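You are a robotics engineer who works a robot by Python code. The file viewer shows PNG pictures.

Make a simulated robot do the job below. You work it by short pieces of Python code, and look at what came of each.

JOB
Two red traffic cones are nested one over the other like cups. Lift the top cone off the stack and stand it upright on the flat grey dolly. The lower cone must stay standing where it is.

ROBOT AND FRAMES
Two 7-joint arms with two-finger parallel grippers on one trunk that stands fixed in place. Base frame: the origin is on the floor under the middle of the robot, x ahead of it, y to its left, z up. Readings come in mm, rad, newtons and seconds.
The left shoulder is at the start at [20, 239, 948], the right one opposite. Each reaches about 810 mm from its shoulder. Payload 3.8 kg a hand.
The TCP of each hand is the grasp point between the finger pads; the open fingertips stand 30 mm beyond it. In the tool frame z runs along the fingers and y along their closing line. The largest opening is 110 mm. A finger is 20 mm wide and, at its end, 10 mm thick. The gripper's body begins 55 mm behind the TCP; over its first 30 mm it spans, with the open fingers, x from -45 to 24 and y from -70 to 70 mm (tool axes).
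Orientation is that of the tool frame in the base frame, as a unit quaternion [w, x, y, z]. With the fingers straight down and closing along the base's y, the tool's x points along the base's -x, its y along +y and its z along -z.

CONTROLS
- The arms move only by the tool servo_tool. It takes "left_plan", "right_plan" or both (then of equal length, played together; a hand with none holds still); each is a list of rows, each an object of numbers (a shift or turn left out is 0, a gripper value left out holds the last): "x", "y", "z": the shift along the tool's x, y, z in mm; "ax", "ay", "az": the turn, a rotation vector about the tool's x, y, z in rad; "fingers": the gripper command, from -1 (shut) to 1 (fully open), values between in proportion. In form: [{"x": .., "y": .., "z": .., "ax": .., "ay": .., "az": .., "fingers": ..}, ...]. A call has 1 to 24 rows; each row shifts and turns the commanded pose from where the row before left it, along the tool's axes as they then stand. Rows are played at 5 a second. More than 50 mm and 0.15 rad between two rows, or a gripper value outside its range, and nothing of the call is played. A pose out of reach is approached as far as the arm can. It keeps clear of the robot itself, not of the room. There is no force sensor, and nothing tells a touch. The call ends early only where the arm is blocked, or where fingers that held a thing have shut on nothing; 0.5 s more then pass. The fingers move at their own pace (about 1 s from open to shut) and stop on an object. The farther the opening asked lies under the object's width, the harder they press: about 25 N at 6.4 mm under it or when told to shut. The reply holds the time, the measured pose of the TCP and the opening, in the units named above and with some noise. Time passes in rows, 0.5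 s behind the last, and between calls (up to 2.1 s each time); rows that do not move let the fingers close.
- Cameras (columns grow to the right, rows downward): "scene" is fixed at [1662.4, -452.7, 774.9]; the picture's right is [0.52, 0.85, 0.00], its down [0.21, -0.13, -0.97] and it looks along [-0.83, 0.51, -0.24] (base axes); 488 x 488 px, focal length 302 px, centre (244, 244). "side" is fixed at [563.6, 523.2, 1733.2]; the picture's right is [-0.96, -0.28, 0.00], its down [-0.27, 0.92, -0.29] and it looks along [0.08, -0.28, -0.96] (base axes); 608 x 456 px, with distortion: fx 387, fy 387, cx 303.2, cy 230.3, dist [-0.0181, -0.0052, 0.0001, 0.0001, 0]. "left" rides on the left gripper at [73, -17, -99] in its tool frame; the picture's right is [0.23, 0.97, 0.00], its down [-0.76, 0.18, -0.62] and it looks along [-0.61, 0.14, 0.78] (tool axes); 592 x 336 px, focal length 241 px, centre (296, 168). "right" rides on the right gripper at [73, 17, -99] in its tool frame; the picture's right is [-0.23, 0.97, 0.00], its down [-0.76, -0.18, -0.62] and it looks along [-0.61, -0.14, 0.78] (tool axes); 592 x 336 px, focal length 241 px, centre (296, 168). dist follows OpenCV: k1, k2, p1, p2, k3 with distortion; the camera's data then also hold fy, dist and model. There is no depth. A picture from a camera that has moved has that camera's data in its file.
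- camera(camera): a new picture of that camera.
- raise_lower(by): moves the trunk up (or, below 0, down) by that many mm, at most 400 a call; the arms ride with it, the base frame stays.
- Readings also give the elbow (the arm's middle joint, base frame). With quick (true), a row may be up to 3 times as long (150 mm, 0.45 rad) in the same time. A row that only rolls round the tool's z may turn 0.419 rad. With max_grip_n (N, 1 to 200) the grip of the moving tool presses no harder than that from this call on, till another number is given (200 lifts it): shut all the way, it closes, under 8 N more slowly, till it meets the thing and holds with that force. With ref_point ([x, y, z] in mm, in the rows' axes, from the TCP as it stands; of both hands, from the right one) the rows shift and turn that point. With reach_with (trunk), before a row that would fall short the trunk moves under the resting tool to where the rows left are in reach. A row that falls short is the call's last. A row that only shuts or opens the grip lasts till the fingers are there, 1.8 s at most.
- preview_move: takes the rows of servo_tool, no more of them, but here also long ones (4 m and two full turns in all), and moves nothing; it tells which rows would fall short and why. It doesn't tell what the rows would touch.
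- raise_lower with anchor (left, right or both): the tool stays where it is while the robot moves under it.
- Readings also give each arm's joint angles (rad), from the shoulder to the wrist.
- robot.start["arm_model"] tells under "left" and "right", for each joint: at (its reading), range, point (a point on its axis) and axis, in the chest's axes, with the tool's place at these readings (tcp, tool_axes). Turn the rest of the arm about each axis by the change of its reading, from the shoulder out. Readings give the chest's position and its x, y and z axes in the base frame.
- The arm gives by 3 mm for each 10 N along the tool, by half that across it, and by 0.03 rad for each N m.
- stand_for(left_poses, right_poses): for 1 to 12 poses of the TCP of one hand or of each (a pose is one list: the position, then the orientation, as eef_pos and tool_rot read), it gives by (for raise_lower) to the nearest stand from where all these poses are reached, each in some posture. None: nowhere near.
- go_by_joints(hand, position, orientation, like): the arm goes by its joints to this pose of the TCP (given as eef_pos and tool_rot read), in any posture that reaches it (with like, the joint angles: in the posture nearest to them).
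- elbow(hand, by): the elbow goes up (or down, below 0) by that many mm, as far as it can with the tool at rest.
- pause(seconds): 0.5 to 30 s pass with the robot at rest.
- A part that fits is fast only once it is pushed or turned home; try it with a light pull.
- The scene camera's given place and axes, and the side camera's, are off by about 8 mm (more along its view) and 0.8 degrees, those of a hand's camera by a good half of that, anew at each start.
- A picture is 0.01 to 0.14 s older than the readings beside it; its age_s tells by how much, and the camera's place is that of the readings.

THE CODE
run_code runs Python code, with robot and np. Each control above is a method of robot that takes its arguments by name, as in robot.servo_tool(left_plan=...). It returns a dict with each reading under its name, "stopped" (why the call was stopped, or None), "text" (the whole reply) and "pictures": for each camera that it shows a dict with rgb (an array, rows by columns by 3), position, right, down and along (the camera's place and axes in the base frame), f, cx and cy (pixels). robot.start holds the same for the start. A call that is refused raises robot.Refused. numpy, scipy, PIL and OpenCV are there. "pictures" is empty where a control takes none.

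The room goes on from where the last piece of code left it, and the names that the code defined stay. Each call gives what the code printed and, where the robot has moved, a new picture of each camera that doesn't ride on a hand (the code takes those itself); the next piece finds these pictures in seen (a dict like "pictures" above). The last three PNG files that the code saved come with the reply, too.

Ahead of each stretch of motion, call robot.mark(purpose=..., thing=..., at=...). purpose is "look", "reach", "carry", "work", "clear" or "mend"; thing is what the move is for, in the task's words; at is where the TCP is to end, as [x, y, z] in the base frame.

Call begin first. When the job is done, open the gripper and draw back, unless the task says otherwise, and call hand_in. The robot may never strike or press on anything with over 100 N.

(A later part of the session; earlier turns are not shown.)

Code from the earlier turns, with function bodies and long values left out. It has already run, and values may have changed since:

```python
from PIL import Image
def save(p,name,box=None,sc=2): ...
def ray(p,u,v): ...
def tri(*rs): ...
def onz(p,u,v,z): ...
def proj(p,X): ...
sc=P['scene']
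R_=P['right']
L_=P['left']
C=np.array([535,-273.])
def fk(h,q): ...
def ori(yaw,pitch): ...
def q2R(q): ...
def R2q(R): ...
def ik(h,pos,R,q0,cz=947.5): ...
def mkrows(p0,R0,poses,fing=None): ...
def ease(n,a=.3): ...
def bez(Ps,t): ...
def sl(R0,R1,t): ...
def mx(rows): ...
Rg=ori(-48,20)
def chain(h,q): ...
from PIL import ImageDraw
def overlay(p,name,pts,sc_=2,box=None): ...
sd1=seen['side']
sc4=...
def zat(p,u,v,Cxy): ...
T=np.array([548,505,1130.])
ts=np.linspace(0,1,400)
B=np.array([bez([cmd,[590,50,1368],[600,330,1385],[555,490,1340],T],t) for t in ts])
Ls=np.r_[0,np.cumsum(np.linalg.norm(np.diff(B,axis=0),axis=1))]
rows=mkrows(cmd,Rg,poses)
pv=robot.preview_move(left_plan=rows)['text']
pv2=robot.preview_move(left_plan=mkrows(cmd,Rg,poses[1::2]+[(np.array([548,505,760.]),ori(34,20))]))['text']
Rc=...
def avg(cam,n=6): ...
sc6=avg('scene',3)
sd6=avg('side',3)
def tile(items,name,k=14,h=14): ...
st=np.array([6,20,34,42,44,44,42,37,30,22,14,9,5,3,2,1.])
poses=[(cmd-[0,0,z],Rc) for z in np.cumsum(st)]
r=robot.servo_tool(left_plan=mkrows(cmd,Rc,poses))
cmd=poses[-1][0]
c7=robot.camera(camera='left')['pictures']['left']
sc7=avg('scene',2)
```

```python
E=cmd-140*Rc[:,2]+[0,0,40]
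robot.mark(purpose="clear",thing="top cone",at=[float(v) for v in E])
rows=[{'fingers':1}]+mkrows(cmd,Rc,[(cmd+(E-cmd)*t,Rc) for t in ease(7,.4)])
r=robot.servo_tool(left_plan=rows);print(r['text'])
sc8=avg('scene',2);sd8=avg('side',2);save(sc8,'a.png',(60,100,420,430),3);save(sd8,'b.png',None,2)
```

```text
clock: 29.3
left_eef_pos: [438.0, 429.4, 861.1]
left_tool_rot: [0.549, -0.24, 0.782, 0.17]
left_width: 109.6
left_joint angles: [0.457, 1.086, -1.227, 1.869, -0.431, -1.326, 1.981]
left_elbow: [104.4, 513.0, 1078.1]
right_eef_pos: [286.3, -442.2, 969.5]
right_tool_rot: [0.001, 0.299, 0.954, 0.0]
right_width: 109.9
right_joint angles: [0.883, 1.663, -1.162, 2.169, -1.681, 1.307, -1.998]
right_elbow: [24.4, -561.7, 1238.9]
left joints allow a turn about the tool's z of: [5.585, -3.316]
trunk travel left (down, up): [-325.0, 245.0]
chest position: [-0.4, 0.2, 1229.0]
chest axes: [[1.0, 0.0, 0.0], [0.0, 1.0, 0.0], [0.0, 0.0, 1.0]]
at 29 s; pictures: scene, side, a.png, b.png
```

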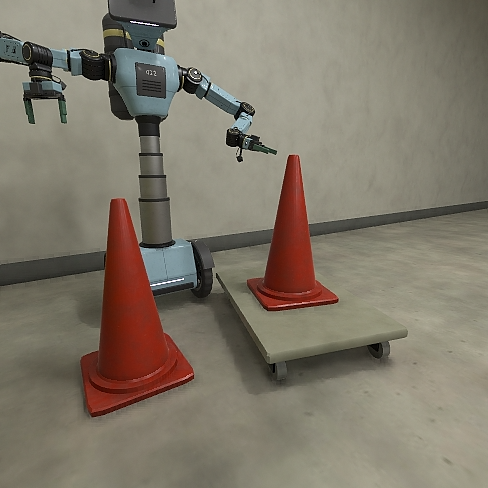

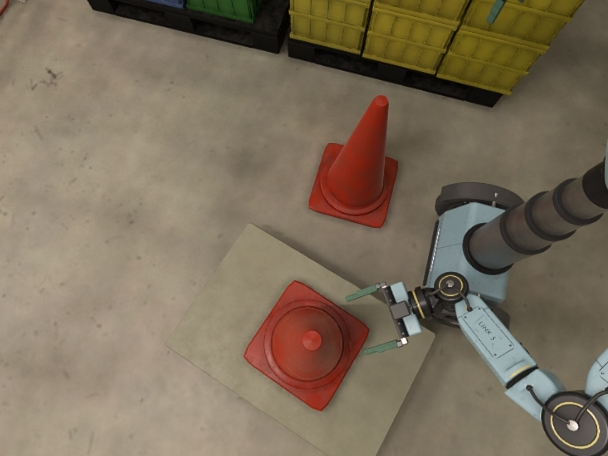

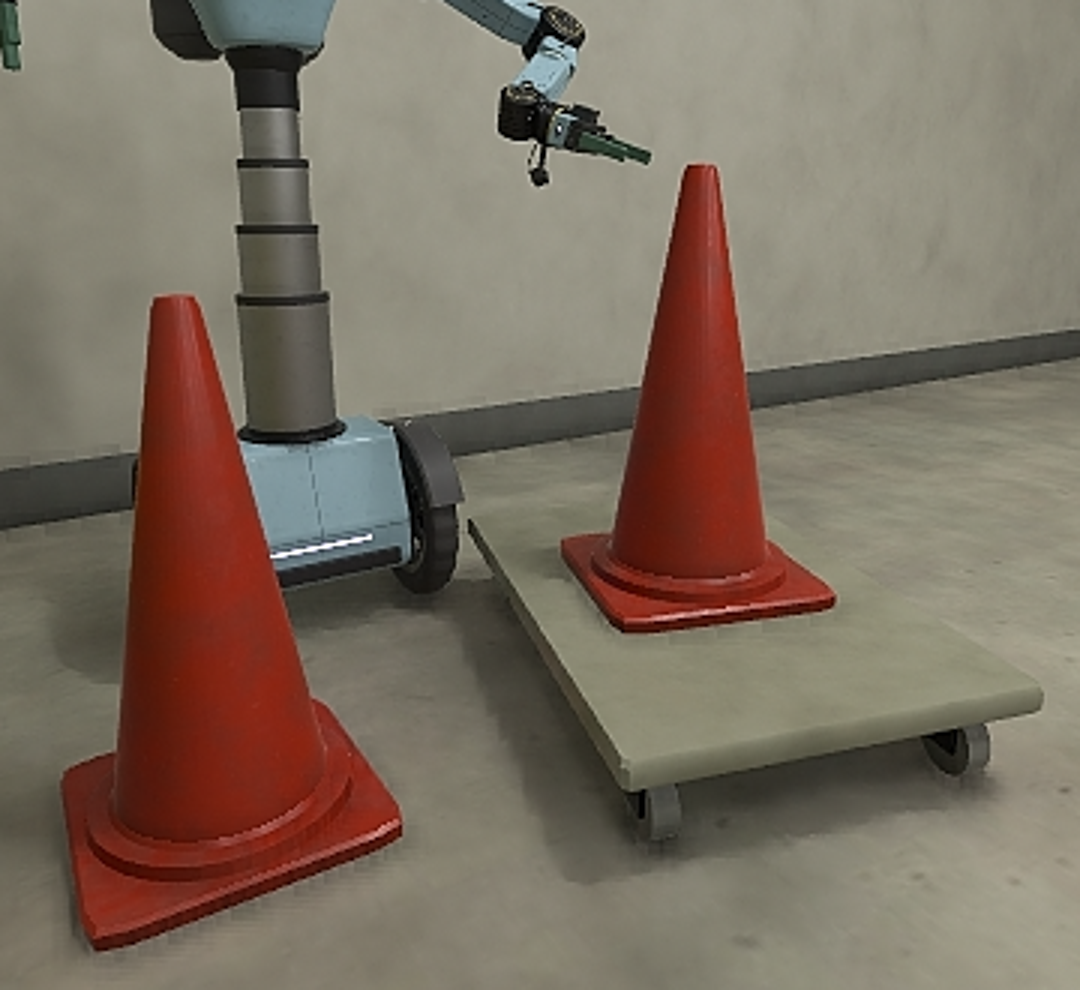

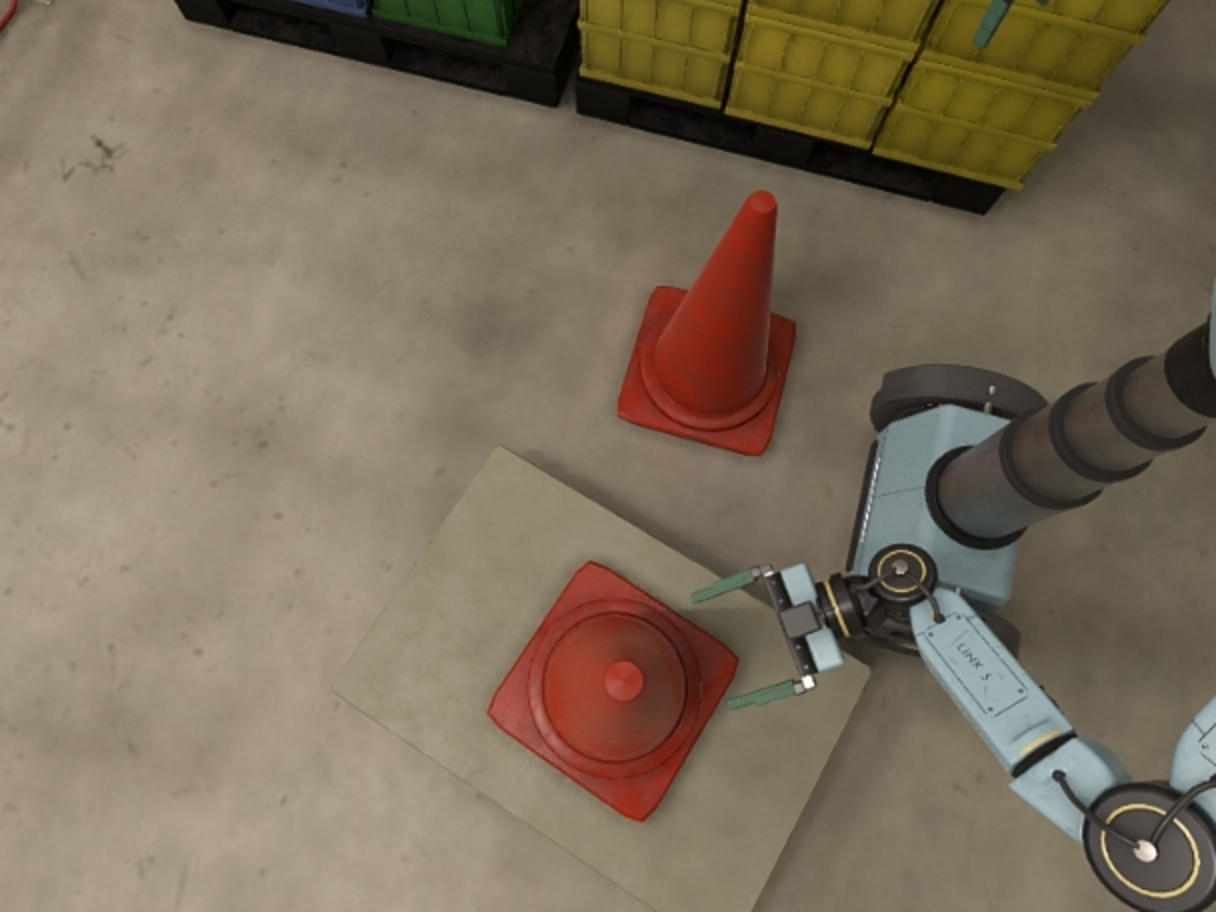

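Request:
hand_in()

```text
Handed in.
```

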